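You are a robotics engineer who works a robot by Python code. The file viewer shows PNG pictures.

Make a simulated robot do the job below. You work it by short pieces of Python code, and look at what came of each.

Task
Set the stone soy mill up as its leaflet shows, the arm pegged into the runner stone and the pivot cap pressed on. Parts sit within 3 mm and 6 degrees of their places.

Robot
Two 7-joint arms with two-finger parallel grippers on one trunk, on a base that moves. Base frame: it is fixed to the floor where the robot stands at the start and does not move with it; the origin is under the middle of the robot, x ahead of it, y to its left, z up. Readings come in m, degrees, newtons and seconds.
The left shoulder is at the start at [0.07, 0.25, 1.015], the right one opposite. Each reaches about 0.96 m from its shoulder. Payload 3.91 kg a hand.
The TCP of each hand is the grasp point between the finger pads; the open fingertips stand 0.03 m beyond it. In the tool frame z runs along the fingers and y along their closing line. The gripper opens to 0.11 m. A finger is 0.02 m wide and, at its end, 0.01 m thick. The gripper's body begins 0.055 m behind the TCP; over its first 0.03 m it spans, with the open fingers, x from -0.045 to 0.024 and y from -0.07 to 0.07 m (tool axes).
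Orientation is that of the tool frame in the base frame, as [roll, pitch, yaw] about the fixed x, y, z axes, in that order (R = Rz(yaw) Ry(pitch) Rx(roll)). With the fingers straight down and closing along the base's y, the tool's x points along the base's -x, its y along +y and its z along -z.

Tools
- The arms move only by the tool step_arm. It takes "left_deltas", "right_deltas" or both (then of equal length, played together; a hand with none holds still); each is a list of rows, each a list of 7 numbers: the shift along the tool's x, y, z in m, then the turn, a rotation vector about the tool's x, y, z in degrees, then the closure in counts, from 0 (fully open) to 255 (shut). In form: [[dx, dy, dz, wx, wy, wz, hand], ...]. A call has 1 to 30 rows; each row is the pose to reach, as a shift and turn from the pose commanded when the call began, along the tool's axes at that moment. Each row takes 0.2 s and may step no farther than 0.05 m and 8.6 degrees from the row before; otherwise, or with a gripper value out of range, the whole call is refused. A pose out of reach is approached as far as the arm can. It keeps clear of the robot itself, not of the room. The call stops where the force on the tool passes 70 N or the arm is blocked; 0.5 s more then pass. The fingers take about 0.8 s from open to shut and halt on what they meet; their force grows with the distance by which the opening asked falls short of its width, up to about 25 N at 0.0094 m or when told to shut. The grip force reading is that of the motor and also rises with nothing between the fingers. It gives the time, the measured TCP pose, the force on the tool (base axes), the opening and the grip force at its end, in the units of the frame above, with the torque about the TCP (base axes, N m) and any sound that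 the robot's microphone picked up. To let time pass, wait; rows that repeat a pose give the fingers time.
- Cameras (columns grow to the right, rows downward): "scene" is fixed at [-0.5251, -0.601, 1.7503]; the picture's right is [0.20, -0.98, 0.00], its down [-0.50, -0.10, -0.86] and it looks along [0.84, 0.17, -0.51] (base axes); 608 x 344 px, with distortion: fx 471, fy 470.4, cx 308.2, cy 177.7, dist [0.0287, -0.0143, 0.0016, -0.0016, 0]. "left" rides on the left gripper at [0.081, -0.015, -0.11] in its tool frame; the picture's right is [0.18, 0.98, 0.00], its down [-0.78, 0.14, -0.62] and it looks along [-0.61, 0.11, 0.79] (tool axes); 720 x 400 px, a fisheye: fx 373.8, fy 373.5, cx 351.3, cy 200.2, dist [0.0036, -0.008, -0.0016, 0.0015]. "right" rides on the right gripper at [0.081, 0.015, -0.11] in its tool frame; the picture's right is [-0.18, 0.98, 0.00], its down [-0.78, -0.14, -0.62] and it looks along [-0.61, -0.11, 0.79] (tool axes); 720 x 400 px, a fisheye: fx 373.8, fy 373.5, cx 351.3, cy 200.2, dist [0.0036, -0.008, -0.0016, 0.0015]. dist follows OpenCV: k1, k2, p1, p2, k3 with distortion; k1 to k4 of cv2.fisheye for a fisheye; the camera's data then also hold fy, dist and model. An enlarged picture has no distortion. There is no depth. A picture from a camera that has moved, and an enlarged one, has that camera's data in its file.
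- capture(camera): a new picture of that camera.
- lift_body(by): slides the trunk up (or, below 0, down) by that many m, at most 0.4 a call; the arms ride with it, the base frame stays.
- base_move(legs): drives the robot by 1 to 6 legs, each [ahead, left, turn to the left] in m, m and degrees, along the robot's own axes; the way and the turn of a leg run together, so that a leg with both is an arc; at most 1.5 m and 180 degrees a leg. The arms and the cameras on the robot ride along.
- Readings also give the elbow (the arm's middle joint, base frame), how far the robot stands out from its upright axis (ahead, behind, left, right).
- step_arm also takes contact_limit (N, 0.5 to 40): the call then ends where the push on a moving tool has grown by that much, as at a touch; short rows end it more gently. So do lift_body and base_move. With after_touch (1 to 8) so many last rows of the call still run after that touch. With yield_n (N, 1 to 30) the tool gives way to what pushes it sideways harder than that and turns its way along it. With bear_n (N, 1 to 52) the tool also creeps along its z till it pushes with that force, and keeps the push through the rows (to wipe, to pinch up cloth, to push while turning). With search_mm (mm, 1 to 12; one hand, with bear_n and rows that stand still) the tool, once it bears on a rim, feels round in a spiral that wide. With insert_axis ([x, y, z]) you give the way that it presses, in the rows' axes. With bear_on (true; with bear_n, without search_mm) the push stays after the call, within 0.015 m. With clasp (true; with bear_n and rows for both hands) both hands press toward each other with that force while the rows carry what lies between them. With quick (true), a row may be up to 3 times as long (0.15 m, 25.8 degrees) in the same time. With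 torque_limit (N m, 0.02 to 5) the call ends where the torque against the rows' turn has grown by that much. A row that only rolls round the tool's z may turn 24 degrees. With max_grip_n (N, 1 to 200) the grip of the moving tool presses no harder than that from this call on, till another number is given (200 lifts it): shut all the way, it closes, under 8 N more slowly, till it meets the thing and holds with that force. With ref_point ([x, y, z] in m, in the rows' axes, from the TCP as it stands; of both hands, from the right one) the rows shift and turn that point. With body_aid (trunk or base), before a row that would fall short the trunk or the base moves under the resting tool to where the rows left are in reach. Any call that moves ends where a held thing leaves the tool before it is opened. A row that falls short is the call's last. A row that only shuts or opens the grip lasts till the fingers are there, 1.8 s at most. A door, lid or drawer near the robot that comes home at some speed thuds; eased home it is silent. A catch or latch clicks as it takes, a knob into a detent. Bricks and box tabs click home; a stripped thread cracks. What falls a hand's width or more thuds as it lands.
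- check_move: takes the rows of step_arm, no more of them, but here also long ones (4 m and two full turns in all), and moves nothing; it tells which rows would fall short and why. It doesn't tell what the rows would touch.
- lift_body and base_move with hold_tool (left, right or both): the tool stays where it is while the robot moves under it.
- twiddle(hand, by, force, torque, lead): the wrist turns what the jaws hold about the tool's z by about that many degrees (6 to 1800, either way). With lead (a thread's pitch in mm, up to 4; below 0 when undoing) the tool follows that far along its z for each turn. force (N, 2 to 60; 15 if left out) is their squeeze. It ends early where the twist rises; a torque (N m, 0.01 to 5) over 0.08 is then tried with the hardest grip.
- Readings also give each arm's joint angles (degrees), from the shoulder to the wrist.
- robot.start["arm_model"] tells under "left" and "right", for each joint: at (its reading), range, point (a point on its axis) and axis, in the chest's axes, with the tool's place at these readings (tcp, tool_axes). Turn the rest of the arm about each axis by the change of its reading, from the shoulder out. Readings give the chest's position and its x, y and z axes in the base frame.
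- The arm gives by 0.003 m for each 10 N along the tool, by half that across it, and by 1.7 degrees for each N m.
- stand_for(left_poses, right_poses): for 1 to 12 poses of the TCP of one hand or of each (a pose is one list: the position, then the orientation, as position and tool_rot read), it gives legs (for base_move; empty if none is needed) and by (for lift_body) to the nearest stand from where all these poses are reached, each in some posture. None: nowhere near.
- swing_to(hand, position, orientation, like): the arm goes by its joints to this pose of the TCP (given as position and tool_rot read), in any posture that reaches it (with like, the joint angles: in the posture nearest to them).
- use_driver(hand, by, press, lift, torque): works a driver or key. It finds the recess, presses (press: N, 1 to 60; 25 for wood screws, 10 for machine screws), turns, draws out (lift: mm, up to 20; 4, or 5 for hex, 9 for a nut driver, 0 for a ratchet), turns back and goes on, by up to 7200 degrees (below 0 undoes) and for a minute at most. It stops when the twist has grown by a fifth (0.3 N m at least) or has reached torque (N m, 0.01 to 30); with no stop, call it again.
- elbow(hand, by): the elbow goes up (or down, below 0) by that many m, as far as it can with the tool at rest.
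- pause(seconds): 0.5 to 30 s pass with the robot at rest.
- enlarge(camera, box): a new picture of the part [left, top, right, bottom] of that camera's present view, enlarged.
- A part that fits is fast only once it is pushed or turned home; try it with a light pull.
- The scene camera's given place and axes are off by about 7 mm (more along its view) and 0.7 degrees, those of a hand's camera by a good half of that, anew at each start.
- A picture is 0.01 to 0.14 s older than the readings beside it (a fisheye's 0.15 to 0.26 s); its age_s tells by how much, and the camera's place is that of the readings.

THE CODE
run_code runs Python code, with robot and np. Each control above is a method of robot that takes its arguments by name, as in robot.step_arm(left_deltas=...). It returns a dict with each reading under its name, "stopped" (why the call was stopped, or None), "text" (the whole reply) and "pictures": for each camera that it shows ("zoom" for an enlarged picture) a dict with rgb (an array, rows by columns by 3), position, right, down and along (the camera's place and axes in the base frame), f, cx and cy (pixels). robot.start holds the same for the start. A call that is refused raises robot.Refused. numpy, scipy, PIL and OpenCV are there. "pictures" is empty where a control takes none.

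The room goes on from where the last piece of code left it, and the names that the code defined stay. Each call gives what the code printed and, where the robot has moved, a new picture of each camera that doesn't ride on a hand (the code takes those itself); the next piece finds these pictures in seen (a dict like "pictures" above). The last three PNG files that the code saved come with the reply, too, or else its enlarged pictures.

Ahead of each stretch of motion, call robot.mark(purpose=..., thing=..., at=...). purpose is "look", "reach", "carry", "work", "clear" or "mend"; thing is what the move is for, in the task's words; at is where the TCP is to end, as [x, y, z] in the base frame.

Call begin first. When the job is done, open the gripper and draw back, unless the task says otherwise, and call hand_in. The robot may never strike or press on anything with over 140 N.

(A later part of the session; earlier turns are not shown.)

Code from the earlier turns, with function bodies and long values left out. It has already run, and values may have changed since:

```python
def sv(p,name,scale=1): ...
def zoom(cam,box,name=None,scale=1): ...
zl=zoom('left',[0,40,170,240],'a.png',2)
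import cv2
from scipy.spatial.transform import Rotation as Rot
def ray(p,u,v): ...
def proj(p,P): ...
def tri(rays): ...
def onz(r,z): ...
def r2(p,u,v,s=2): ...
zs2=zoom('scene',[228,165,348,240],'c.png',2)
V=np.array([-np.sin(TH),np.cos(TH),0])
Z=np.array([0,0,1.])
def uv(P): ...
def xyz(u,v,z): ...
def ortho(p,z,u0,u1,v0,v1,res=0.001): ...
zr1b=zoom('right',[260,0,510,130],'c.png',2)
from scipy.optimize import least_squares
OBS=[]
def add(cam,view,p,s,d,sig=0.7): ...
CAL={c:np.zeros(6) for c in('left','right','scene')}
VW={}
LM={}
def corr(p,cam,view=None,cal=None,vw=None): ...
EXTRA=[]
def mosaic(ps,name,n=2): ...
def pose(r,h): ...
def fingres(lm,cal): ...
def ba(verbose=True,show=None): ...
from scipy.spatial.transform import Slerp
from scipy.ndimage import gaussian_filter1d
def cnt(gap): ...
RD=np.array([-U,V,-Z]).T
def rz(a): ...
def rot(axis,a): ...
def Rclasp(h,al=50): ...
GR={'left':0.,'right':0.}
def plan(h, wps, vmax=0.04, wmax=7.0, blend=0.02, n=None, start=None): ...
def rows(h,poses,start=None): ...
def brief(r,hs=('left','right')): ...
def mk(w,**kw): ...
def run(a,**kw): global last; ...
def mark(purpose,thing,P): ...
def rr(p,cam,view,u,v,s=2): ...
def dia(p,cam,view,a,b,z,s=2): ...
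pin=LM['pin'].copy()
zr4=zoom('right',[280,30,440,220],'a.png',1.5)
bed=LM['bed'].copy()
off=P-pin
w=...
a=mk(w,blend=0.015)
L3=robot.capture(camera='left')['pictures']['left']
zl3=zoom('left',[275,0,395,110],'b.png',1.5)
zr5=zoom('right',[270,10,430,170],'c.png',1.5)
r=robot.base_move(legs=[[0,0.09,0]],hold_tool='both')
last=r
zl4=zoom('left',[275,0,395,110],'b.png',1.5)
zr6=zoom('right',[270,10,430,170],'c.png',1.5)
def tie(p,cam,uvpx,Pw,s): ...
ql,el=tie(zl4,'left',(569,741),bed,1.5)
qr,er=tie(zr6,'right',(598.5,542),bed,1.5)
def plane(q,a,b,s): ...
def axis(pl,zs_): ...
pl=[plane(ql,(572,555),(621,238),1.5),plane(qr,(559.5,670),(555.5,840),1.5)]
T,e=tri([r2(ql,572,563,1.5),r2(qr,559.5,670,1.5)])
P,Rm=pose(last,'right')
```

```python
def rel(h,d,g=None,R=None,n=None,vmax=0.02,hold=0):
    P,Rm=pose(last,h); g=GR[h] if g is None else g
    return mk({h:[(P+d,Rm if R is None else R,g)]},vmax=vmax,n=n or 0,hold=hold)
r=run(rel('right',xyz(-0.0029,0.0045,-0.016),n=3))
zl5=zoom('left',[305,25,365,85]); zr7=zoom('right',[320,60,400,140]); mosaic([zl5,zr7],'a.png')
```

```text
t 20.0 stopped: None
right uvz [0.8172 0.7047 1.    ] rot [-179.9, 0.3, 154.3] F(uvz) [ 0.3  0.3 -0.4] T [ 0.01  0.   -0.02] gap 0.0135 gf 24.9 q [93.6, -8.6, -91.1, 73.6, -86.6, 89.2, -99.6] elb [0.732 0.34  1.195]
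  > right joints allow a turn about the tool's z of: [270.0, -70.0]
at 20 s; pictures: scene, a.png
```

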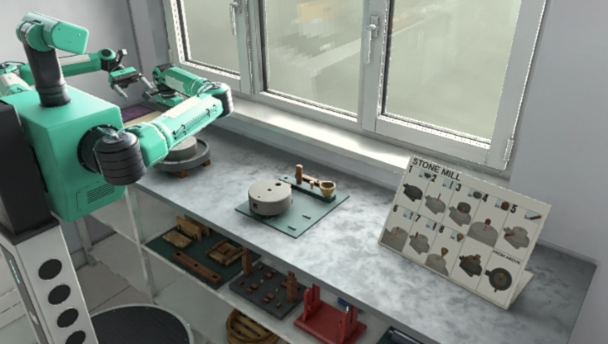

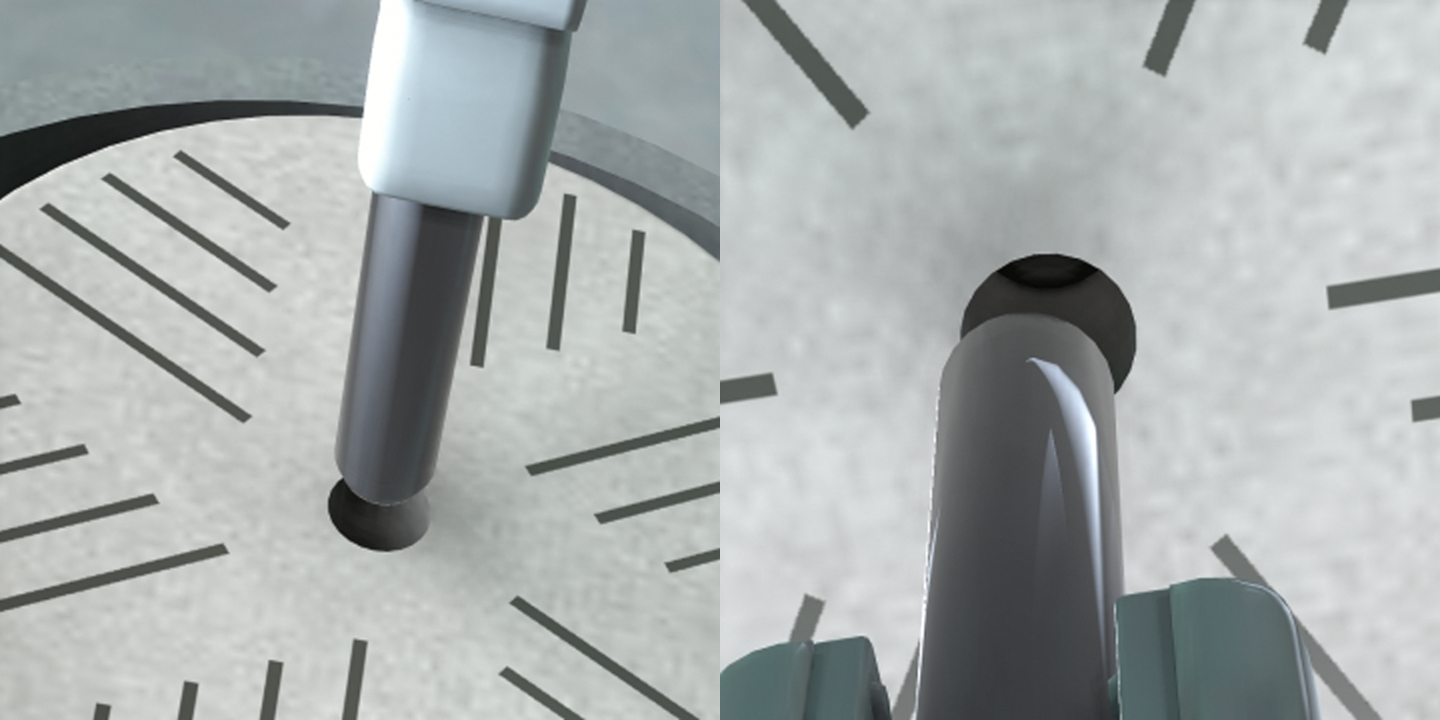

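```python
ql,el=tie(zl5,'left',(379,510),bed,1); qr,er=tie(zr7,'right',(1048.5-720,339),bed,1)
print(uv(el),uv(er))
pl=[plane(ql,(386.5,455),(426,210),1),plane(qr,(1027.5-720,400),(1023.5-720,590),1)]
for Pz in axis(pl,[0.91,0.96]): print('axis',uv(Pz-bed*[1,1,0]))
T,e=tri([r2(ql,386,462,1),r2(qr,1027.5-720,398,1)]); print('tip',uv(T-bed),e)
```

```text
[ 0.0004 -0.0008  0.0007] [ 0.0016 -0.0013  0.0007]
axis [ 0.0001 -0.0017  0.91  ]
axis [-0.     -0.0019  0.96  ]
tip [ 0.0006 -0.0016  0.0081] [0.7, 0.7]
at 20 s; pictures: none, as the robot has not moved
```

```python
def seq(h,ds,g=None):
    P,Rm=pose(last,h); g=GR[h] if g is None else g
    return {h+'_deltas':[[float(x) for x in np.r_[Rm.T@np.array(d),0,0,0,g]] for d in ds]}
mark('carry','pivot pin',bed+[0,0,0.066])
ds=[xyz(0,0.0016,-0.001)]+[xyz(0,0.0016,-z) for z in np.arange(0.004,0.046,0.004)]
r=run(seq('right',ds),contact_limit=6)
zl5=zoom('left',[305,25,365,85]); zr7=zoom('right',[320,60,400,140]); mosaic([zl5,zr7],'a.png')
```

```text
t 22.9 stopped: stopped in row 12 (right hand): the force on the tool changed by as much as was asked; the commanded pose now lies on the row's line, as far along as the tool got
right uvz [0.8172 0.7056 0.9653] rot [-180.0, 0.4, 154.3] F(uvz) [2.5 0.9 0. ] T [ 0.03 -0.05  0.  ] gap 0.0135 gf 24.8 q [91.1, -8.9, -93.2, 73.4, -88.6, 86.8, -99.6] elb [0.73  0.34  1.174]
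  > right joints allow a turn about the tool's z of: [270.0, -70.0]
  > stopped in row 12 (right hand): the force on the tool changed by as much as was asked; the commanded pose now lies on the row's line, as far along as the tool got
at 23 s; pictures: scene, a.png
```

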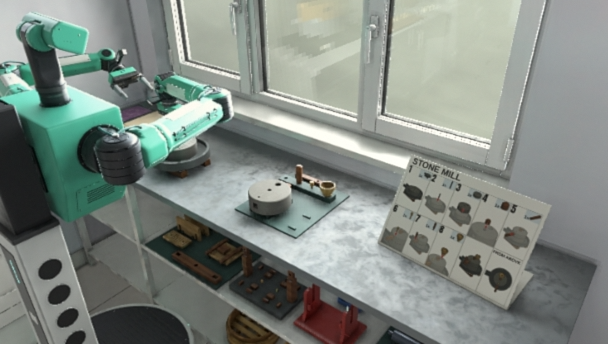

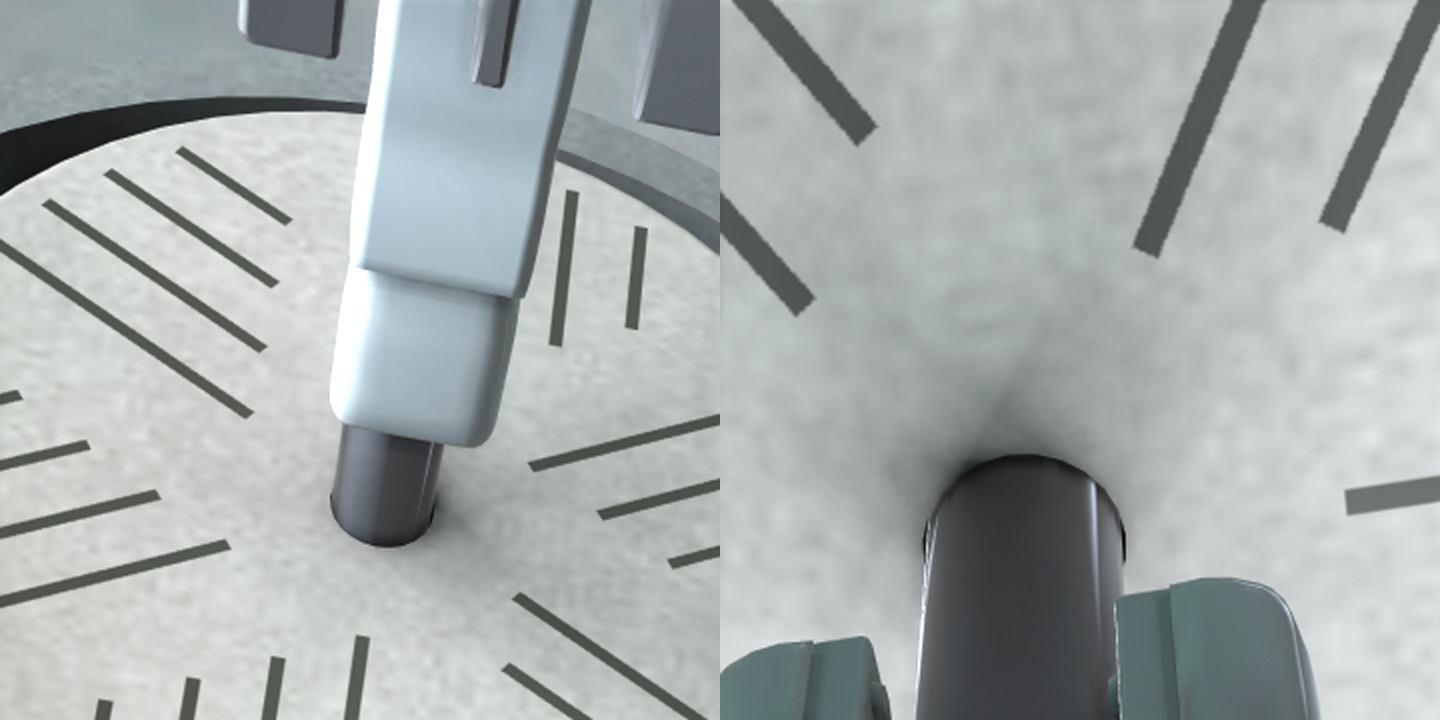

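```python
mark('work','pivot pin',pose(last,'right')[0])
r=run(seq('right',[np.zeros(3)]*5),bear_n=15)
```

```text
t 24.1 stopped: None
right uvz [0.8169 0.7059 0.9653] rot [-179.9, 0.6, 154.3] F(uvz) [ 1.8 -1.4 14.5] T [-0.1  -0.06 -0.01] gap 0.0135 gf 24.9 q [91.0, -9.1, -93.3, 73.2, -88.7, 86.8, -99.6] elb [0.732 0.345 1.176]
  > left_mean force: [0.13, -0.2, -0.16]
  > right_mean force: [2.42, -2.36, 11.65]
  > right joints allow a turn about the tool's z of: [270.0, -70.0]
at 24 s; pictures: scene
```

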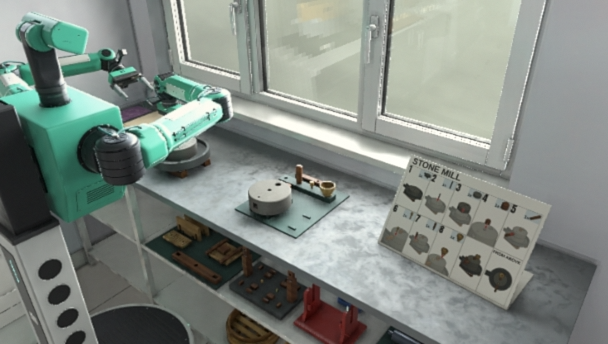

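```python
add('right','R5',zr6,1.5,{'bed':(598.5,542)},1.0)
sc=LM['sc'].copy()
def oncyl(r,c,R):
    o,d=r; a_=d[:2]@d[:2]; b_=2*d[:2]@(o-c)[:2]; c_=(o-c)[:2]@(o-c)[:2]-R*R
    return o+d*(-b_-np.sqrt(b_*b_-4*a_*c_))/(2*a_)
print('bottom',uv(oncyl(rr(zs2,'scene','S',440,461),sc,0.075)))
for a_ in[(855,496),(900,477),(979,518),(936,538)]: print('socket',uv(oncyl(rr(zl,'left','L0',*a_),sc,0.075)-sc))
print('bottomL',uv(oncyl(rr(zl,'left','L0',1000,491),sc,0.075)))
print('rim',[np.linalg.norm((onz(rr(zr1b,'right','R1',*q),sc[2]-0.003)-sc)[:2]) for q in[(905,1082),(1310,680),(588,770),(1150,985)]])
AL=60; RCr=Rclasp('right',AL); RCl=Rclasp('left',AL)
zc=sc[2]-0.023; dv=np.sqrt(0.075**2-0.055**2)
def clasp_tcp(c,h,out=0.0,zc_=None):
    R_=RCr if h=='right' else RCl; s=-1 if h=='right' else 1
    cp=np.array([c[0],c[1],zc if zc_ is None else zc_])+s*V*(dv+out)
    return cp-R_@np.array([0.01,0,0.03])
print(uv(clasp_tcp(sc,'right')),uv(clasp_tcp(sc,'left')))
P,Rm=pose(last,'right'); Pl,Rl=pose(last,'left')
def sl(Ra,Rb,t): return Slerp([0,1],Rot.from_matrix([Ra,Rb]))(t).as_matrix()
w={'right':[(P+[0,0,0.08],Rm,60),(xyz(0.80,0.30,1.04),sl(Rm,RCr,0.65),0),(clasp_tcp(sc,'right',0.04)+[0,0,0.07],RCr,0)],
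   'left':[(xyz(0.80,0.58,1.07),RCl,0),(clasp_tcp(sc,'left',0.04)+[0,0,0.07],RCl,0)]}
pr=plan('right',w['right']); pl_=plan('left',w['left'],n=len(pr)-3)
pr=[(P+[0,0,0.004],Rm,cnt(0.03))]+[(p,R_,min(g,cnt(0.03))) for p,R_,g in pr]
pl_=[(Pl,Rl,0)]*4+pl_
a={'right_deltas':rows('right',pr),'left_deltas':rows('left',pl_)}
for x,y in zip(pr,pl_): print(uv(x[0]),round(x[2]),uv(y[0]))
print(robot.check_move(**a)['text'])
```

```text
bottom [0.7412 0.1378 0.828 ]
socket [-0.0743 -0.0099 -0.0166]
socket [-0.0742 -0.0107 -0.0355]
socket [-0.0744  0.0095 -0.0364]
socket [-0.0743  0.0099 -0.0175]
bottomL [0.723  0.1915 0.8278]
rim [np.float64(0.07425576690011101), np.float64(0.07399274608796509), np.float64(0.07443995912251533), np.float64(0.0736441060608258)]
[0.7979 0.1049 0.8649] [0.7979 0.2688 0.8649]
[0.8169 0.7059 0.9693] 185 [0.8089 0.9183 1.0801]
[0.8169 0.7059 0.9751] 185 [0.8089 0.9183 1.0801]
[0.8169 0.7057 1.0043] 160 [0.8089 0.9183 1.0801]
[0.8167 0.6987 1.0363] 64 [0.8089 0.9183 1.0801]
[0.8154 0.6682 1.0446] 54 [0.8086 0.9083 1.0798]
[0.8138 0.6293 1.0443] 49 [0.8078 0.8783 1.0789]
[0.8121 0.5902 1.0438] 43 [0.8068 0.8382 1.0777]
[0.8105 0.5511 1.0433] 37 [0.8057 0.7981 1.0765]
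[0.8089 0.512  1.0428] 31 [0.8047 0.7581 1.0753]
[0.8072 0.4729 1.0423] 26 [0.8036 0.718  1.0741]
[0.8056 0.4338 1.0417] 20 [0.8026 0.6779 1.0729]
[0.804  0.3947 1.0412] 14 [0.8015 0.6379 1.0717]
[0.8023 0.3556 1.0407] 8 [0.8005 0.598  1.0697]
[0.8008 0.3167 1.0393] 2 [0.7999 0.5602 1.0595]
[0.7999 0.2794 1.0302] 0 [0.7996 0.5242 1.0422]
[0.7995 0.2436 1.0148] 0 [0.7993 0.4883 1.0243]
[0.7992 0.2078 0.9988] 0 [0.799  0.4524 1.0064]
[0.7988 0.1721 0.9828] 0 [0.7987 0.4165 0.9885]
[0.7985 0.1364 0.9668] 0 [0.7984 0.3806 0.9706]
[0.7982 0.1006 0.9508] 0 [0.7982 0.3447 0.9527]
[0.798  0.0738 0.9388] 0 [0.798  0.3178 0.9393]
[0.7979 0.0649 0.9349] 0 [0.7979 0.3088 0.9349]
every row is in reach
at 24 s; pictures: scene
```

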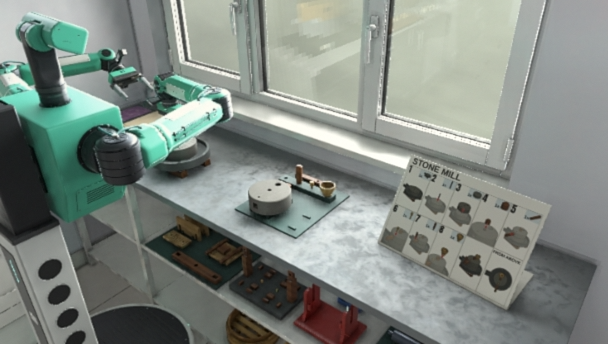

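```python
mark('reach','runner stone',clasp_tcp(sc,'right'))
r=run(a)
L6=robot.capture(camera='left')['pictures']['left']; R6=robot.capture(camera='right')['pictures']['right']
sv(L6,'a.png',2); sv(R6,'b.png',2)
zs3=zoom('scene',[130,100,350,230],'c.png',2)
```

```text
t 29.6 stopped: None
left uvz [0.7982 0.3111 0.9335] rot [-179.8, -60.1, -116.2] F(uvz) [ 0.3  1.  -0.4] T [ 0.01 -0.    0.  ] gap 0.1097 gf 0.0 q [92.0, 10.6, -113.3, 95.0, 118.5, -7.9, 149.2] elb [0.747 0.815 1.178]
right uvz [0.7958 0.0668 0.9263] rot [-179.1, -60.0, 63.5] F(uvz) [-0.6 -0.3  0.9] T [ 0.02 -0.01 -0.01] gap 0.11 gf 0.2 q [58.7, 75.2, -72.3, 83.2, -34.8, 78.4, -98.7] elb [ 0.435 -0.112  1.112]
  > left joints allow a turn about the tool's z of: [330.0, -60.0]
  > right joints allow a turn about the tool's z of: [280.0, -70.0]
at 30 s; pictures: scene, a.png, b.png, c.png
```

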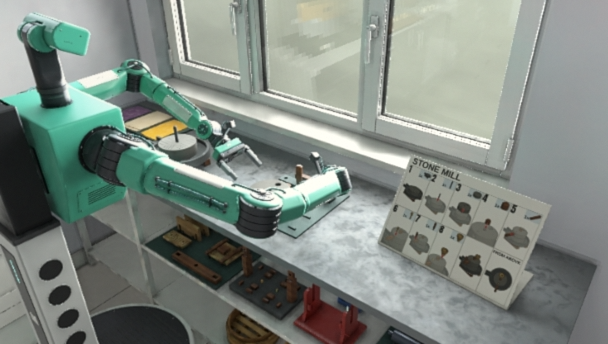

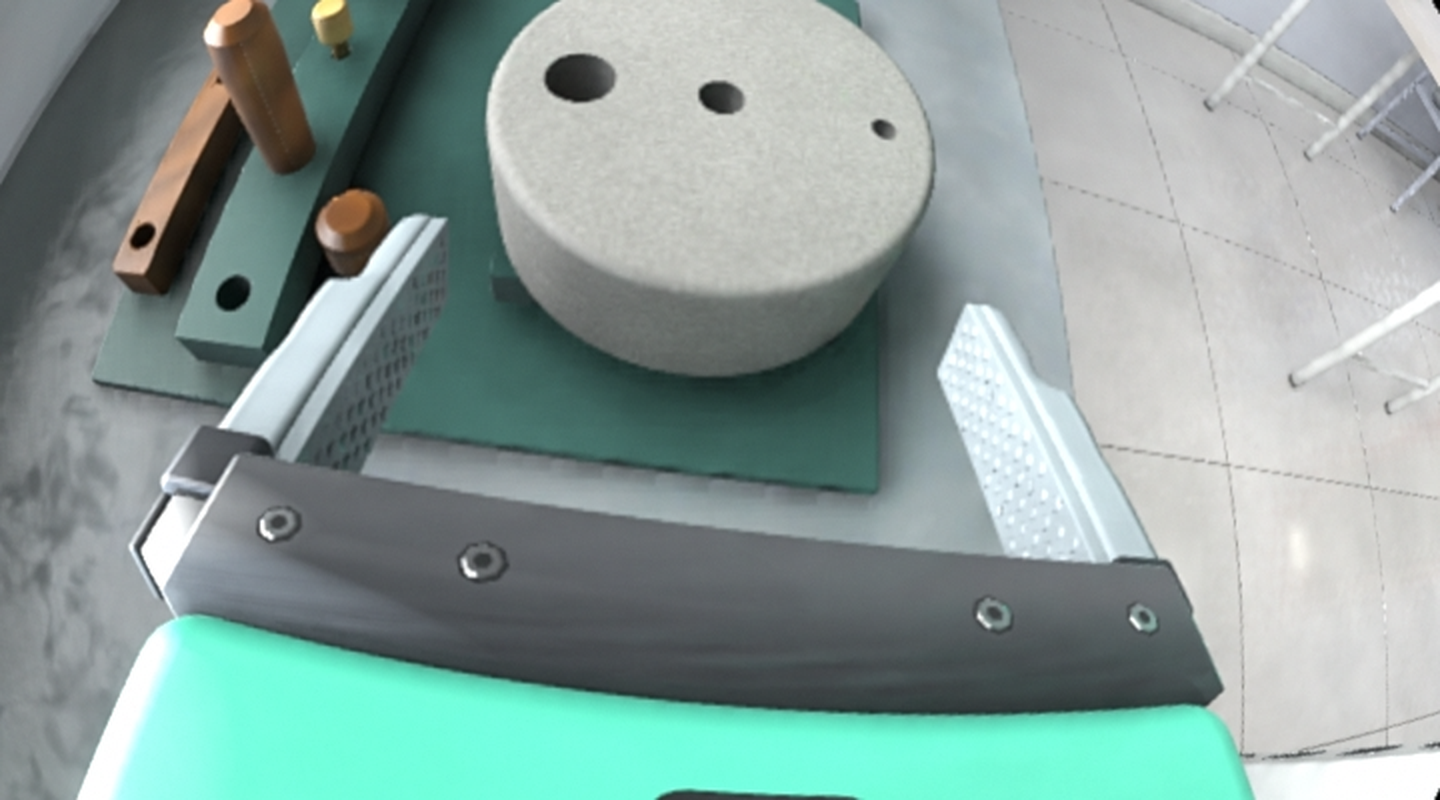

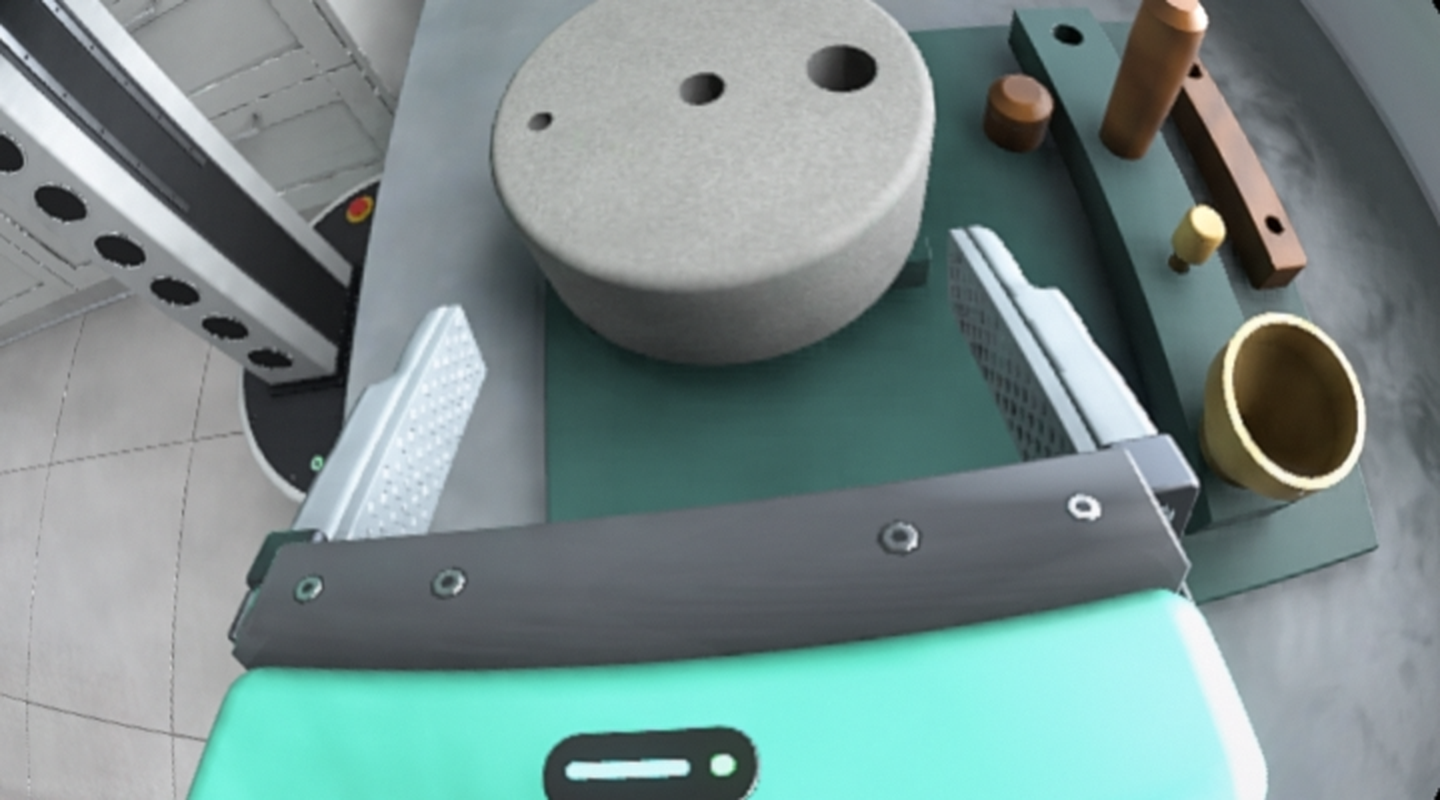

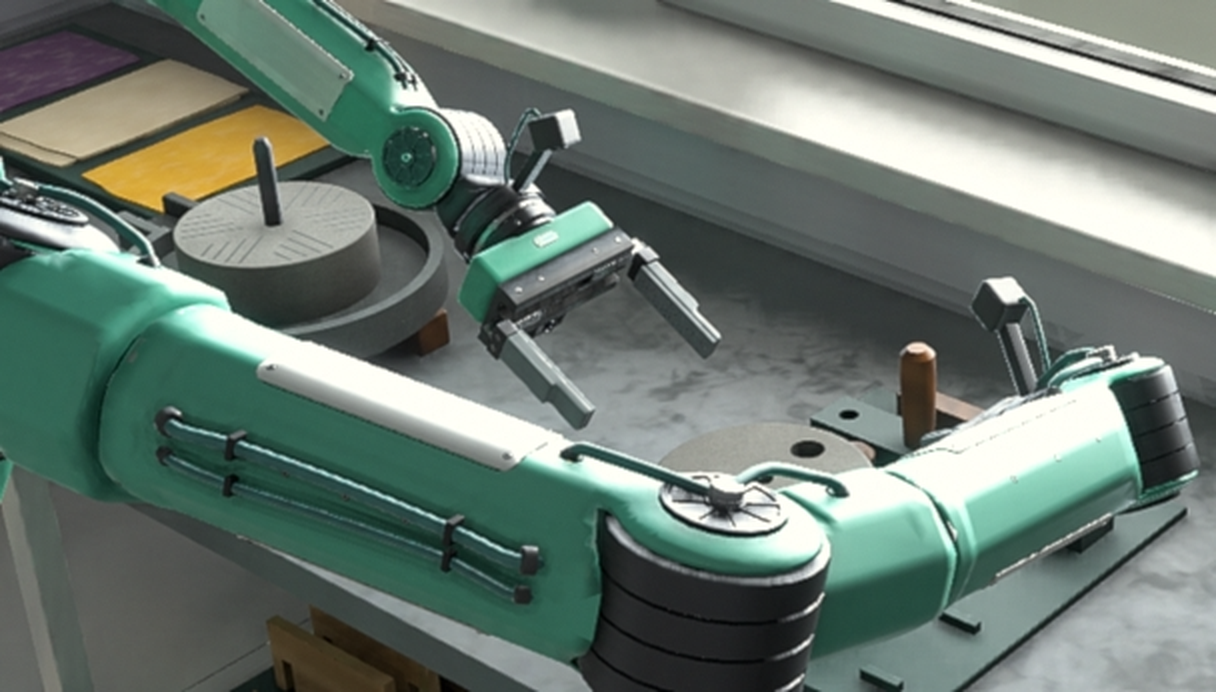

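```python
zl6=zoom('left',[255,5,465,100]); zr8=zoom('right',[250,5,460,100])
mosaic([zl6,zr8],'a.png')
def blob(p,u,v,rad=40,s=1):
    g=cv2.cvtColor(np.asarray(p['rgb']).astype('uint8'),cv2.COLOR_RGB2GRAY).astype(float)
    # radial edge search: strongest dark-to-light step, ellipse fit
    from scipy.ndimage import map_coordinates
    c=np.array([u,v],float)
    for it in range(3):
        pts=[]
        for a_ in np.linspace(0,2*np.pi,72,endpoint=False):
            d=np.array([np.cos(a_),np.sin(a_)]); t=np.arange(rad*0.25,rad,0.2)
            pr_=map_coordinates(g,[c[1]+t*d[1],c[0]+t*d[0]],order=1,mode='nearest'); gr=gaussian_filter1d(pr_,4,order=1,mode='nearest')
            pts.append(c+t[np.argmax(gr)]*d)
        pts=np.array(pts,dtype='float32'); keep=np.ones(len(pts),bool)
        for k in range(4):
            (cx,cy),(A,B),an=cv2.fitEllipse(pts[keep]); Rr=np.array([[np.cos(np.radians(an)),np.sin(np.radians(an))],[-np.sin(np.radians(an)),np.cos(np.radians(an))]])
            q=(pts-[cx,cy])@Rr.T; e=np.abs(np.hypot(q[:,0]/(A/2),q[:,1]/(B/2))-1); keep=e<max(0.03,np.percentile(e,75))
        c=np.array([cx,cy])
    return (float(cx),float(cy)),(round(A,1),round(B,1)),round(float(np.median(e)),3)
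for cam,p,view in(('left',zl6,'L6'),('right',zr8,'R6')):
    d={}
    for k,rad in(('sc',55),('feed',80),('ph',32)):
        g=proj(corr(p,cam),LM[k]); b=blob(p,*g,rad); print(cam,k,g,b); d[k]=b[0]
    globals()['d_'+view]=d
```

```text
left sc [355.4564 371.7115] ((359.3146057128906, 367.8421325683594), (58.0, 77.1), 0.002)
left feed [127.185  329.8155] ((129.1305389404297, 326.7593688964844), (90.3, 121.4), 0.002)
left ph [616.6973 418.6711] ((621.5013427734375, 415.0507507324219), (32.4, 44.0), 0.003)
right sc [338.985  363.2463] ((346.1610107421875, 351.59393310546875), (57.2, 76.7), 0.002)
right feed [565.5275 320.2163] ((575.6266479492188, 307.33636474609375), (89.1, 121.6), 0.002)
right ph [ 81.7074 413.536 ] ((85.85104370117188, 402.11236572265625), (32.0, 43.6), 0.004)
at 30 s; pictures: a.png
```

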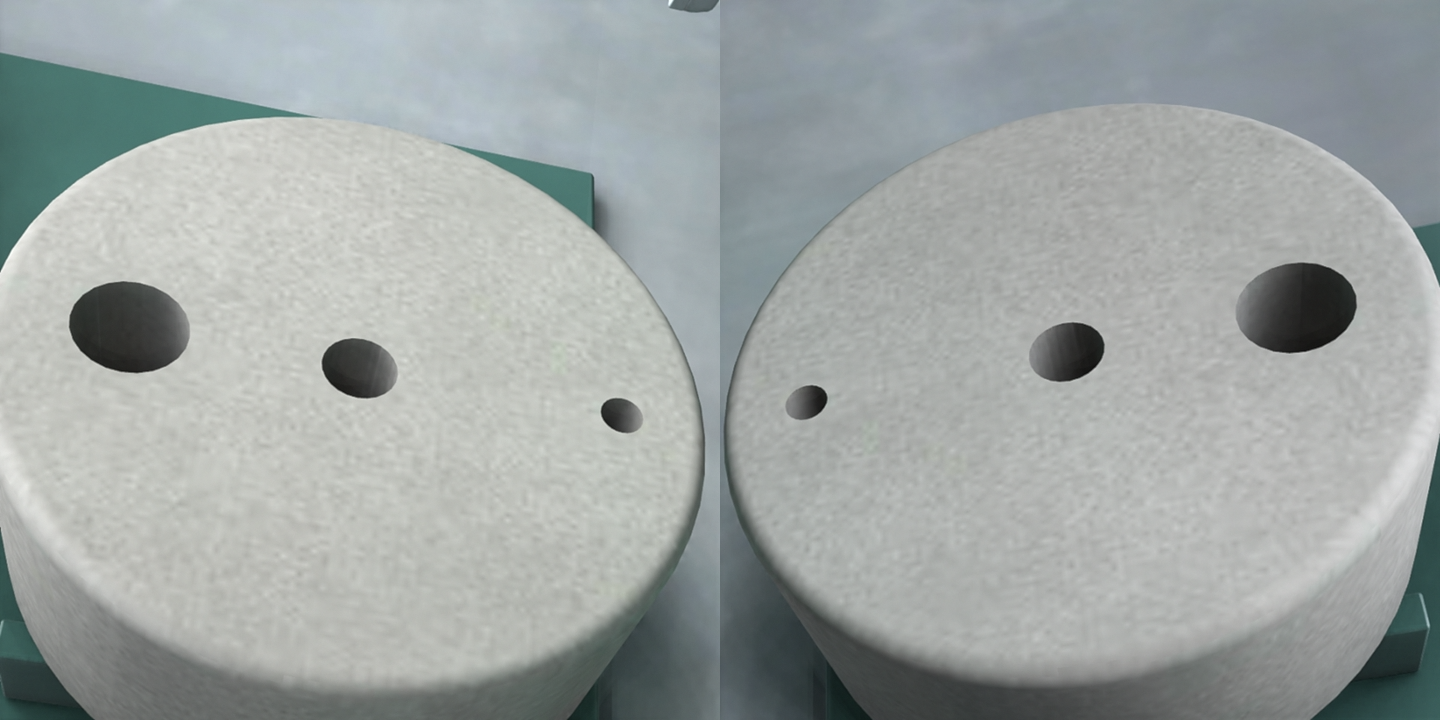

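```python
VS=np.array([.0008]*3+[.003]*3)
def ba(verbose=True,show=None):
    names=sorted({o[3] for o in OBS}); views=sorted({o[1] for o in OBS if o[0]!='scene'}); cams=['left','right','scene','G']
    names=[n for n in names if len({o[1] for o in OBS if o[3]==n})>1]
    ob=[o for o in OBS if o[3] in names]
    for n in names:
        if n not in LM: LM[n]=tri([ray(corr(o[2],o[0]),o[4],o[5]) for o in ob if o[3]==n])[0]
    x0=np.concatenate([CAL[c] for c in cams]+[VW.get(v,np.zeros(6)) for v in views]+[LM[n] for n in names])
    def un(x):
        cal={c:x[6*i:6*i+6] for i,c in enumerate(cams)}; k=24
        vw={v:x[k+6*i:k+6*i+6] for i,v in enumerate(views)}; k+=6*len(views)
        lm={n:x[k+3*i:k+3*i+3] for i,n in enumerate(names)}
        return cal,vw,lm
    def res(x):
        cal,vw,lm=un(x); out=[]; cache={}
        for cam,view,p,n,u,v,s in ob:
            key=id(p)
            if key not in cache: cache[key]=corr(p,cam,cal=cal[cam],vw=vw.get(view,np.zeros(6)))
            out.append((proj(cache[key],lm[n])-[u,v])/s)
        for c in cams[:3]:
            k=1 if c=='scene' else 0.55
            out.append(cal[c]/(k*np.array([.005,.005,.008,.008,.008,.008])))
        out.append(cal['G']/np.array([.001,.0007,.001,.001,.001,.001]))
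        for v in views: out.append(vw[v]/VS)
        for e in EXTRA: out.append(np.atleast_1d(e(lm,cal)))
        return np.concatenate(out)
    s=least_squares(res,x0,x_scale=0.001,loss='soft_l1',f_scale=2,max_nfev=12)
    cal,vw,lm=un(s.x); CAL.update(cal); VW.update(vw); LM.update(lm)
    cov=np.linalg.inv(s.jac.T@s.jac); sd=np.sqrt(np.diag(cov)); sc_,sv_,sl_=un(sd)
    r=s.fun[:2*len(ob)].reshape(-1,2)
    if verbose:
        print('rms',np.sqrt((r**2).mean()),[(o[1],o[3],np.round(e,1).tolist()) for o,e in zip(ob,r) if np.abs(e).max()>2.5])
        for c in cams: print(c,np.round(cal[c][:3]*1000,1),np.round(np.degrees(cal[c][3:]),2),'sd',np.round(sc_[c][:3]*1000,1),np.round(np.degrees(sc_[c][3:]),2))
        for n in names:
            if show is None or n in show: print(n,uv(lm[n]),np.round(sl_[n]*1000,1))
add('left','L6',zl6,1,d_L6,0.7); add('right','R6',zr8,1,d_R6,0.7)
add('left','L6',L6,2,{'cap':(349,208),'ah2':(142,235),'rh':(232,292),'tc2':(877,490),'rc2':(267,346)},0.8)
add('right','R6',R6,2,{'cap':(1020,88),'ah1':(1275,224),'peg':(1208,220),'tc3':(1377,546),'rh':(1068,35)},0.8)
ba()
def truepose(h,p,view,r=None):
    P,Rm=pose(last if r is None else r,h); a_=corr(p,h,vw=np.zeros(6)); b_=corr(p,h,view)
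    A=np.array([a_['right'],a_['down'],a_['along']]).T; B=np.array([b_['right'],b_['down'],b_['along']]).T
    D=B@A.T; return b_['position']+D@(P-a_['position']), D@Rm
for h,p,v in(('left',zl6,'L6'),('right',zr8,'R6')):
    Pt,Rt=truepose(h,p,v); print(h,uv(Pt),uv(Pt-pose(last,h)[0]),np.degrees(Rot.from_matrix(Rt@Rclasp(h,60).T).as_rotvec()))
print({k:(np.round(v[:3]*1000,1).tolist(),np.round(np.degrees(v[3:]),2).tolist()) for k,v in VW.items()})
```

```text
rms 3.096505115151128 [('L2', 'g3', [3.6, 3.2]), ('L2', 'g5', [4.8, 3.4]), ('L2', 'g6', [4.2, 2.5]), ('R4', 'bed', [4.1, 8.9]), ('L3', 'bed', [-0.2, -6.4]), ('L3', 'g3', [-3.8, -3.4]), ('L3', 'g5', [-6.3, -4.6]), ('L3', 'g6', [-5.7, -3.4]), ('R5', 'bed', [5.3, 0.2]), ('L6', 'sc', [-5.0, 5.1]), ('L6', 'feed', [-2.3, 3.9]), ('L6', 'ph', [-6.3, 4.8]), ('R6', 'sc', [-9.8, 15.9]), ('R6', 'feed', [-13.9, 17.6]), ('R6', 'ph', [-5.6, 15.6]), ('L6', 'cap', [0.1, 4.5]), ('L6', 'tc2', [-2.3, 2.7]), ('L6', 'rc2', [-2.8, 2.3]), ('R6', 'cap', [-0.5, 4.9]), ('R6', 'ah1', [-2.5, 4.4]), ('R6', 'peg', [-3.3, 5.1]), ('R6', 'tc3', [-2.6, 4.3])]
left [ 0.3 -1.5  8.2] [-0.03 -0.48 -0.1 ] sd [0.4 0.6 1. ] [0.13 0.12 0.09]
right [ 1.4  0.3 -4.6] [ 0.08 -0.18 -0.52] sd [0.4 0.6 1. ] [0.12 0.11 0.09]
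scene [ 1.   3.1 -3.1] [ 0.22 -0.28  0.21] sd [2.8 3.2 3.2] [0.11 0.1  0.09]
G [-0.4  0.  -0.5] [ 0.  0. -0.] sd [0.1 0.4 0.7] [0.06 0.06 0.06]
ah1 [1.0212 0.1437 0.8263] [0.7 0.7 1.1]
ah2 [1.0203 0.2322 0.8262] [0.8 0.6 1.1]
bed [0.8199 0.7051 0.9044] [0.8 0.7 1.1]
cap [0.9257 0.217  0.8313] [0.6 0.5 1.1]
f1 [0.7439 0.6047 0.8024] [3.7 2.6 2.8]
f2 [0.7709 0.6018 0.8038] [4.2 2.9 3.1]
f3 [0.8631 0.6046 0.8023] [4.1 2.5 2.8]
feed [0.8437 0.187  0.8815] [0.6 0.5 1. ]
fun [0.9621 0.0598 0.87  ] [0.8 0.9 1.2]
g3 [0.8101 0.9126 1.1409] [ 67.4  87.3 105.9]
g4 [0.8226 0.9877 1.2129] [12.6 24.3 24.1]
g5 [0.8396 0.8804 1.1094] [23.9 87.7 87.5]
g6 [0.8436 0.8849 1.0887] [ 17.5  81.  102. ]
hand [0.9631 0.1889 0.9052] [0.6 0.6 1. ]
peg [0.9635 0.1291 0.8564] [0.7 0.6 1.1]
ph [0.7431 0.1864 0.8815] [0.5 0.5 1. ]
pin [0.963  0.2539 0.9059] [0.6 0.5 1. ]
rc1 [0.9449 0.0344 0.8283] [0.7 0.7 1.1]
rc2 [0.943  0.2734 0.8281] [0.7 0.5 1.1]
rh [0.963  0.254  0.8312] [1.  0.9 1.4]
sc [0.7979 0.1869 0.8815] [0.6 0.5 1. ]
sp [0.7946 0.884  0.8676] [4.2 3.5 2.6]
tc1 [0.7216 0.0078 0.8049] [0.6 0.6 1.1]
tc2 [0.7195 0.2866 0.8047] [0.6 0.6 1.1]
tc3 [1.0382 0.0105 0.805 ] [0.8 0.9 1.1]
left [0.7982 0.3111 0.9335] [ 0.  0. -0.] [-0.1333 -0.0462 -0.0265]
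right [0.7957 0.0668 0.9263] [-0. -0. -0.] [0.1988 0.4043 0.2798]
{'L0': ([-0.1, 0.2, -0.3], [-0.02, -0.04, 0.01]), 'L1': ([-0.3, 0.1, -0.2], [0.0, -0.05, -0.09]), 'R0': ([0.2, -0.1, 0.2], [0.04, 0.05, -0.03]), 'R1': ([-0.1, 0.1, -0.2], [-0.0, -0.03, 0.01]), 'L2': ([0.1, -0.1, -0.0], [-0.02, 0.02, 0.01]), 'R2': ([0.3, -0.2, 0.6], [-0.0, 0.01, 0.03]), 'L3': ([-0.0, 0.1, 0.0], [0.0, -0.0, -0.0]), 'L6': ([-0.0, 0.0, 0.0], [-0.0, -0.0, -0.0]), 'R3': ([-0.0, -0.0, -0.0], [0.0, -0.0, 0.0]), 'R4': ([0.0, 0.0, 0.0], [-0.0, 0.0, 0.0]), 'R5': ([0.0, 0.0, 0.0], [-0.0, 0.0, 0.0]), 'R6': ([-0.0, 0.0, 0.0], [-0.0, -0.0, -0.0])}
at 30 s; pictures: none, as the robot has not moved
```

```python
for k in('g3','g4','g5','g6'):
    o=[o for o in OBS if o[3]==k][0]; LM[k]=onz(ray(corr(o[2],'left'),o[4],o[5]),LM['bed'][2])
EXTRA.append(lambda lm,cal:np.array([lm[k][2]-lm['bed'][2] for k in('g3','g4','g5','g6')])/0.0002)
_ls=least_squares
def least_squares(f,x0,**kw): return _ls(f,x0,x_scale=0.001,method='lm',max_nfev=2500)
ba()
for h,p,v in(('left',zl6,'L6'),('right',zr8,'R6')):
    Pt,Rt=truepose(h,p,v); print(h,uv(Pt),uv(Pt-pose(last,h)[0]),np.degrees(Rot.from_matrix(Rt@Rclasp(h,60).T).as_rotvec()))
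print({k:(np.round(v[:3]*1000,1).tolist(),np.round(np.degrees(v[3:]),2).tolist()) for k,v in VW.items()})
```

```text
rms 2.7153058915847317 [('L2', 'bed', [-5.0, -2.5]), ('L2', 'g3', [-9.6, -7.0]), ('L2', 'g4', [24.4, 5.8]), ('L2', 'g5', [-8.3, 1.3]), ('L3', 'bed', [3.7, 1.9]), ('L3', 'g3', [7.0, 5.4]), ('L3', 'g4', [-18.1, -5.0]), ('L3', 'g5', [6.2, -0.8])]
left [-0.3 -1.3  8. ] [-0.03 -0.3  -0.07] sd [0.3 0.5 0.9] [0.12 0.11 0.08]
right [ 1.1  0.4 -4.9] [ 0.01 -0.1  -0.51] sd [0.3 0.5 0.9] [0.12 0.1  0.08]
scene [ 1.4  2.8 -3.2] [ 0.25 -0.29  0.11] sd [2.7 3.  3. ] [0.1  0.09 0.09]
G [-0.4  0.  -0.9] [-0.  0.  0.] sd [0.1 0.3 0.7] [0.06 0.06 0.06]
ah1 [1.0217 0.1442 0.8273] [0.7 0.6 1. ]
ah2 [1.0206 0.2326 0.8273] [0.7 0.6 1. ]
bed [0.8192 0.7048 0.9049] [0.7 0.6 1. ]
cap [0.926  0.2173 0.8326] [0.6 0.5 1. ]
f1 [0.7437 0.6044 0.8029] [3.5 2.6 2.6]
f2 [0.7707 0.6017 0.8043] [4.2 2.9 3. ]
f3 [0.863  0.6047 0.8029] [4.  2.4 2.7]
feed [0.8443 0.1873 0.8819] [0.5 0.4 0.9]
fun [0.9628 0.06   0.8707] [0.8 0.8 1.1]
g3 [0.7598 0.6703 0.9049] [0.8 0.8 1.1]
g4 [0.8124 0.6362 0.9047] [0.8 0.8 1.1]
g5 [0.8788 0.6708 0.9049] [0.8 0.8 1.1]
g6 [0.8785 0.7393 0.9049] [0.7 0.7 1.1]
hand [0.9635 0.1893 0.9061] [0.6 0.5 0.9]
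peg [0.9641 0.1295 0.8572] [0.6 0.6 0.9]
ph [0.7432 0.1865 0.8822] [0.5 0.4 0.9]
pin [0.9632 0.2542 0.9068] [0.6 0.5 0.9]
rc1 [0.9456 0.0348 0.829 ] [0.7 0.7 1. ]
rc2 [0.9433 0.2734 0.8289] [0.6 0.5 0.9]
rh [0.9637 0.2544 0.8292] [0.9 0.8 1.3]
sc [0.7982 0.187  0.8821] [0.5 0.4 0.9]
sp [0.7938 0.8835 0.8681] [4.1 3.5 2.5]
tc1 [0.7222 0.0079 0.8057] [0.6 0.6 0.9]
tc2 [0.7196 0.2865 0.8057] [0.6 0.5 0.9]
tc3 [1.039  0.011  0.8059] [0.8 0.9 1. ]
left [0.7992 0.3116 0.9336] [0.001  0.0005 0.0001] [-0.0554 -0.0928  0.069 ]
right [0.7943 0.0662 0.9256] [-0.0014 -0.0006 -0.0007] [0.1313 0.552  0.2569]
{'L0': ([0.1, 0.4, -1.0], [-0.03, -0.16, -0.06]), 'L1': ([-1.0, -0.2, -0.3], [-0.03, -0.14, -0.14]), 'R0': ([0.5, -0.1, 0.8], [0.03, -0.01, -0.12]), 'R1': ([-0.2, 0.4, -0.5], [0.01, -0.01, -0.03]), 'L2': ([-3.1, 0.0, -1.3], [-0.09, 0.41, 0.69]), 'R2': ([0.9, -0.1, 0.9], [-0.01, -0.05, -0.09]), 'L3': ([3.2, -0.3, 1.2], [0.25, -0.34, -0.67]), 'L6': ([-0.8, 0.1, -0.4], [-0.07, -0.05, -0.09]), 'R3': ([-0.0, -0.0, 0.1], [-0.02, 0.06, 0.1]), 'R4': ([0.1, 0.3, 0.1], [-0.07, 0.03, 0.01]), 'R5': ([0.2, -0.3, -0.1], [0.07, 0.04, 0.01]), 'R6': ([-1.1, 0.7, 0.6], [-0.13, -0.07, 0.07])}
at 30 s; pictures: none, as the robot has not moved
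```

```python
OBS[:]=[o for o in OBS if not(o[1]=='L3' and o[3]=='g4')]
EXTRA[-1]=lambda lm,cal:np.array([lm[k][2]-lm['bed'][2] for k in('g3','g5','g6')])/0.0002
ba(show=['bed','sc','ph','feed','cap','ah1','ah2','hand','peg','fun','tc1'])
TP={}
for h,p,v in(('left',zl6,'L6'),('right',zr8,'R6')):
    TP[h]=truepose(h,p,v); Pt,Rt=TP[h]; print(h,uv(Pt),uv(Pt-pose(last,h)[0]),np.degrees(Rot.from_matrix(Rt@Rclasp(h,60).T).as_rotvec()))
sc=LM['sc'].copy(); bed=LM['bed'].copy(); zc=sc[2]-0.023
a={}
for h in('left','right'):
    R_=Rclasp(h,60); t=clasp_tcp(sc,h)
    ps=[(clasp_tcp(sc,h,0.025)+[0,0,0.015],R_,0),(t,R_,0),(t+[0,0,0.06],R_,0)]
    d=bed-sc; d[2]=0
    ps+=[(t+d*k+[0,0,z],R_,0) for k,z in((0.2,0.12),(0.45,0.165),(0.7,0.165),(1,0.165),(1,0.077))]
    a[h+'_deltas']=rows(h,ps)
print(robot.check_move(**a)['text'])
```

```text
rms 0.5594329303500387 []
left [-0.2 -1.4  7.9] [-0.05 -0.31 -0.08] sd [0.3 0.5 0.9] [0.12 0.11 0.08]
right [ 1.1  0.3 -5. ] [ 0.   -0.1  -0.52] sd [0.3 0.5 0.9] [0.12 0.1  0.08]
scene [ 1.3  2.7 -3.4] [ 0.25 -0.29  0.1 ] sd [2.7 3.  3. ] [0.1  0.09 0.09]
G [-0.4  0.  -0.8] [-0.  0.  0.] sd [0.1 0.3 0.7] [0.06 0.06 0.06]
ah1 [1.0217 0.1442 0.8273] [0.7 0.6 1. ]
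ah2 [1.0206 0.2326 0.8273] [0.7 0.6 1. ]
bed [0.8192 0.7049 0.9047] [0.7 0.6 1. ]
cap [0.926  0.2173 0.8326] [0.6 0.5 1. ]
feed [0.8443 0.1872 0.8819] [0.5 0.4 0.9]
fun [0.9628 0.06   0.8707] [0.8 0.8 1.1]
hand [0.9635 0.1893 0.906 ] [0.6 0.5 0.9]
peg [0.9641 0.1295 0.8572] [0.6 0.6 0.9]
ph [0.7432 0.1864 0.8822] [0.5 0.4 0.9]
sc [0.7982 0.187  0.8821] [0.5 0.4 0.9]
tc1 [0.7222 0.0079 0.8057] [0.6 0.6 0.9]
left [0.7992 0.3116 0.9336] [0.0009 0.0005 0.0001] [-0.0548 -0.0885  0.0666]
right [0.7943 0.0661 0.9256] [-0.0014 -0.0006 -0.0007] [0.1237 0.5537 0.2581]
every row is in reach
at 30 s; pictures: scene
```

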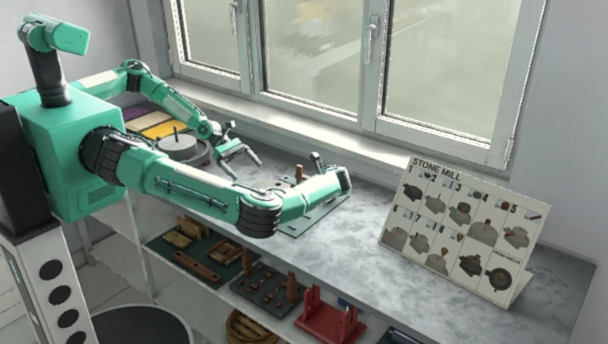

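```python
def mk(w,start={},**kw):
    pk={k:kw[k] for k in('vmax','wmax','blend') if k in kw}
    n=max(len(plan(h,x,start=start.get(h),**pk)) for h,x in w.items())
    n=max(n,kw.get('n',0))
    out={}
    for h,x in w.items():
        ps=plan(h,x,n=n,start=start.get(h),**pk); ps+= [ps[-1]]*kw.get('hold',0)
        out[h+'_deltas']=rows(h,ps,start=start.get(h))
    return out
def ok(a):
    t=robot.check_move(**a)['text']
    if 'every row is in reach' not in t: print('CHECK:',t); return False
    return True
w={h:[(clasp_tcp(sc,h,0.02)+[0,0,0.008],Rclasp(h,60),0),(clasp_tcp(sc,h,0.003),Rclasp(h,60),0)] for h in('left','right')}
a=mk(w,start=TP,vmax=0.018,blend=0.008)
if ok(a):
    r=run(a)
    L7=robot.capture(camera='left')['pictures']['left']; R7=robot.capture(camera='right')['pictures']['right']
    sv(L7,'a.png',2); sv(R7,'b.png',2)
    zs3=zoom('scene',[130,100,350,230],'c.png',2)
```

```text
t 31.5 stopped: None
left uvz [0.7969 0.2692 0.8654] rot [179.9, -59.9, -115.9] F(uvz) [0.8 0.2 0.2] T [-0.    0.03 -0.01] gap 0.1097 gf 0.1 q [82.6, 4.6, -112.7, 85.7, 116.2, -7.5, 145.3] elb [0.747 0.772 1.11 ]
right uvz [0.7998 0.1016 0.8674] rot [-179.9, -60.4, 64.0] F(uvz) [-2.1 -2.1  0.4] T [-0.01  0.02  0.23] gap 0.1101 gf 0.1 q [54.5, 71.0, -74.6, 82.9, -35.1, 71.6, -102.5] elb [ 0.452 -0.106  1.092]
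  > left joints allow a turn about the tool's z of: [330.0, -70.0]
  > right joints allow a turn about the tool's z of: [290.0, -70.0]
at 31 s; pictures: scene, a.png, b.png, c.png
```

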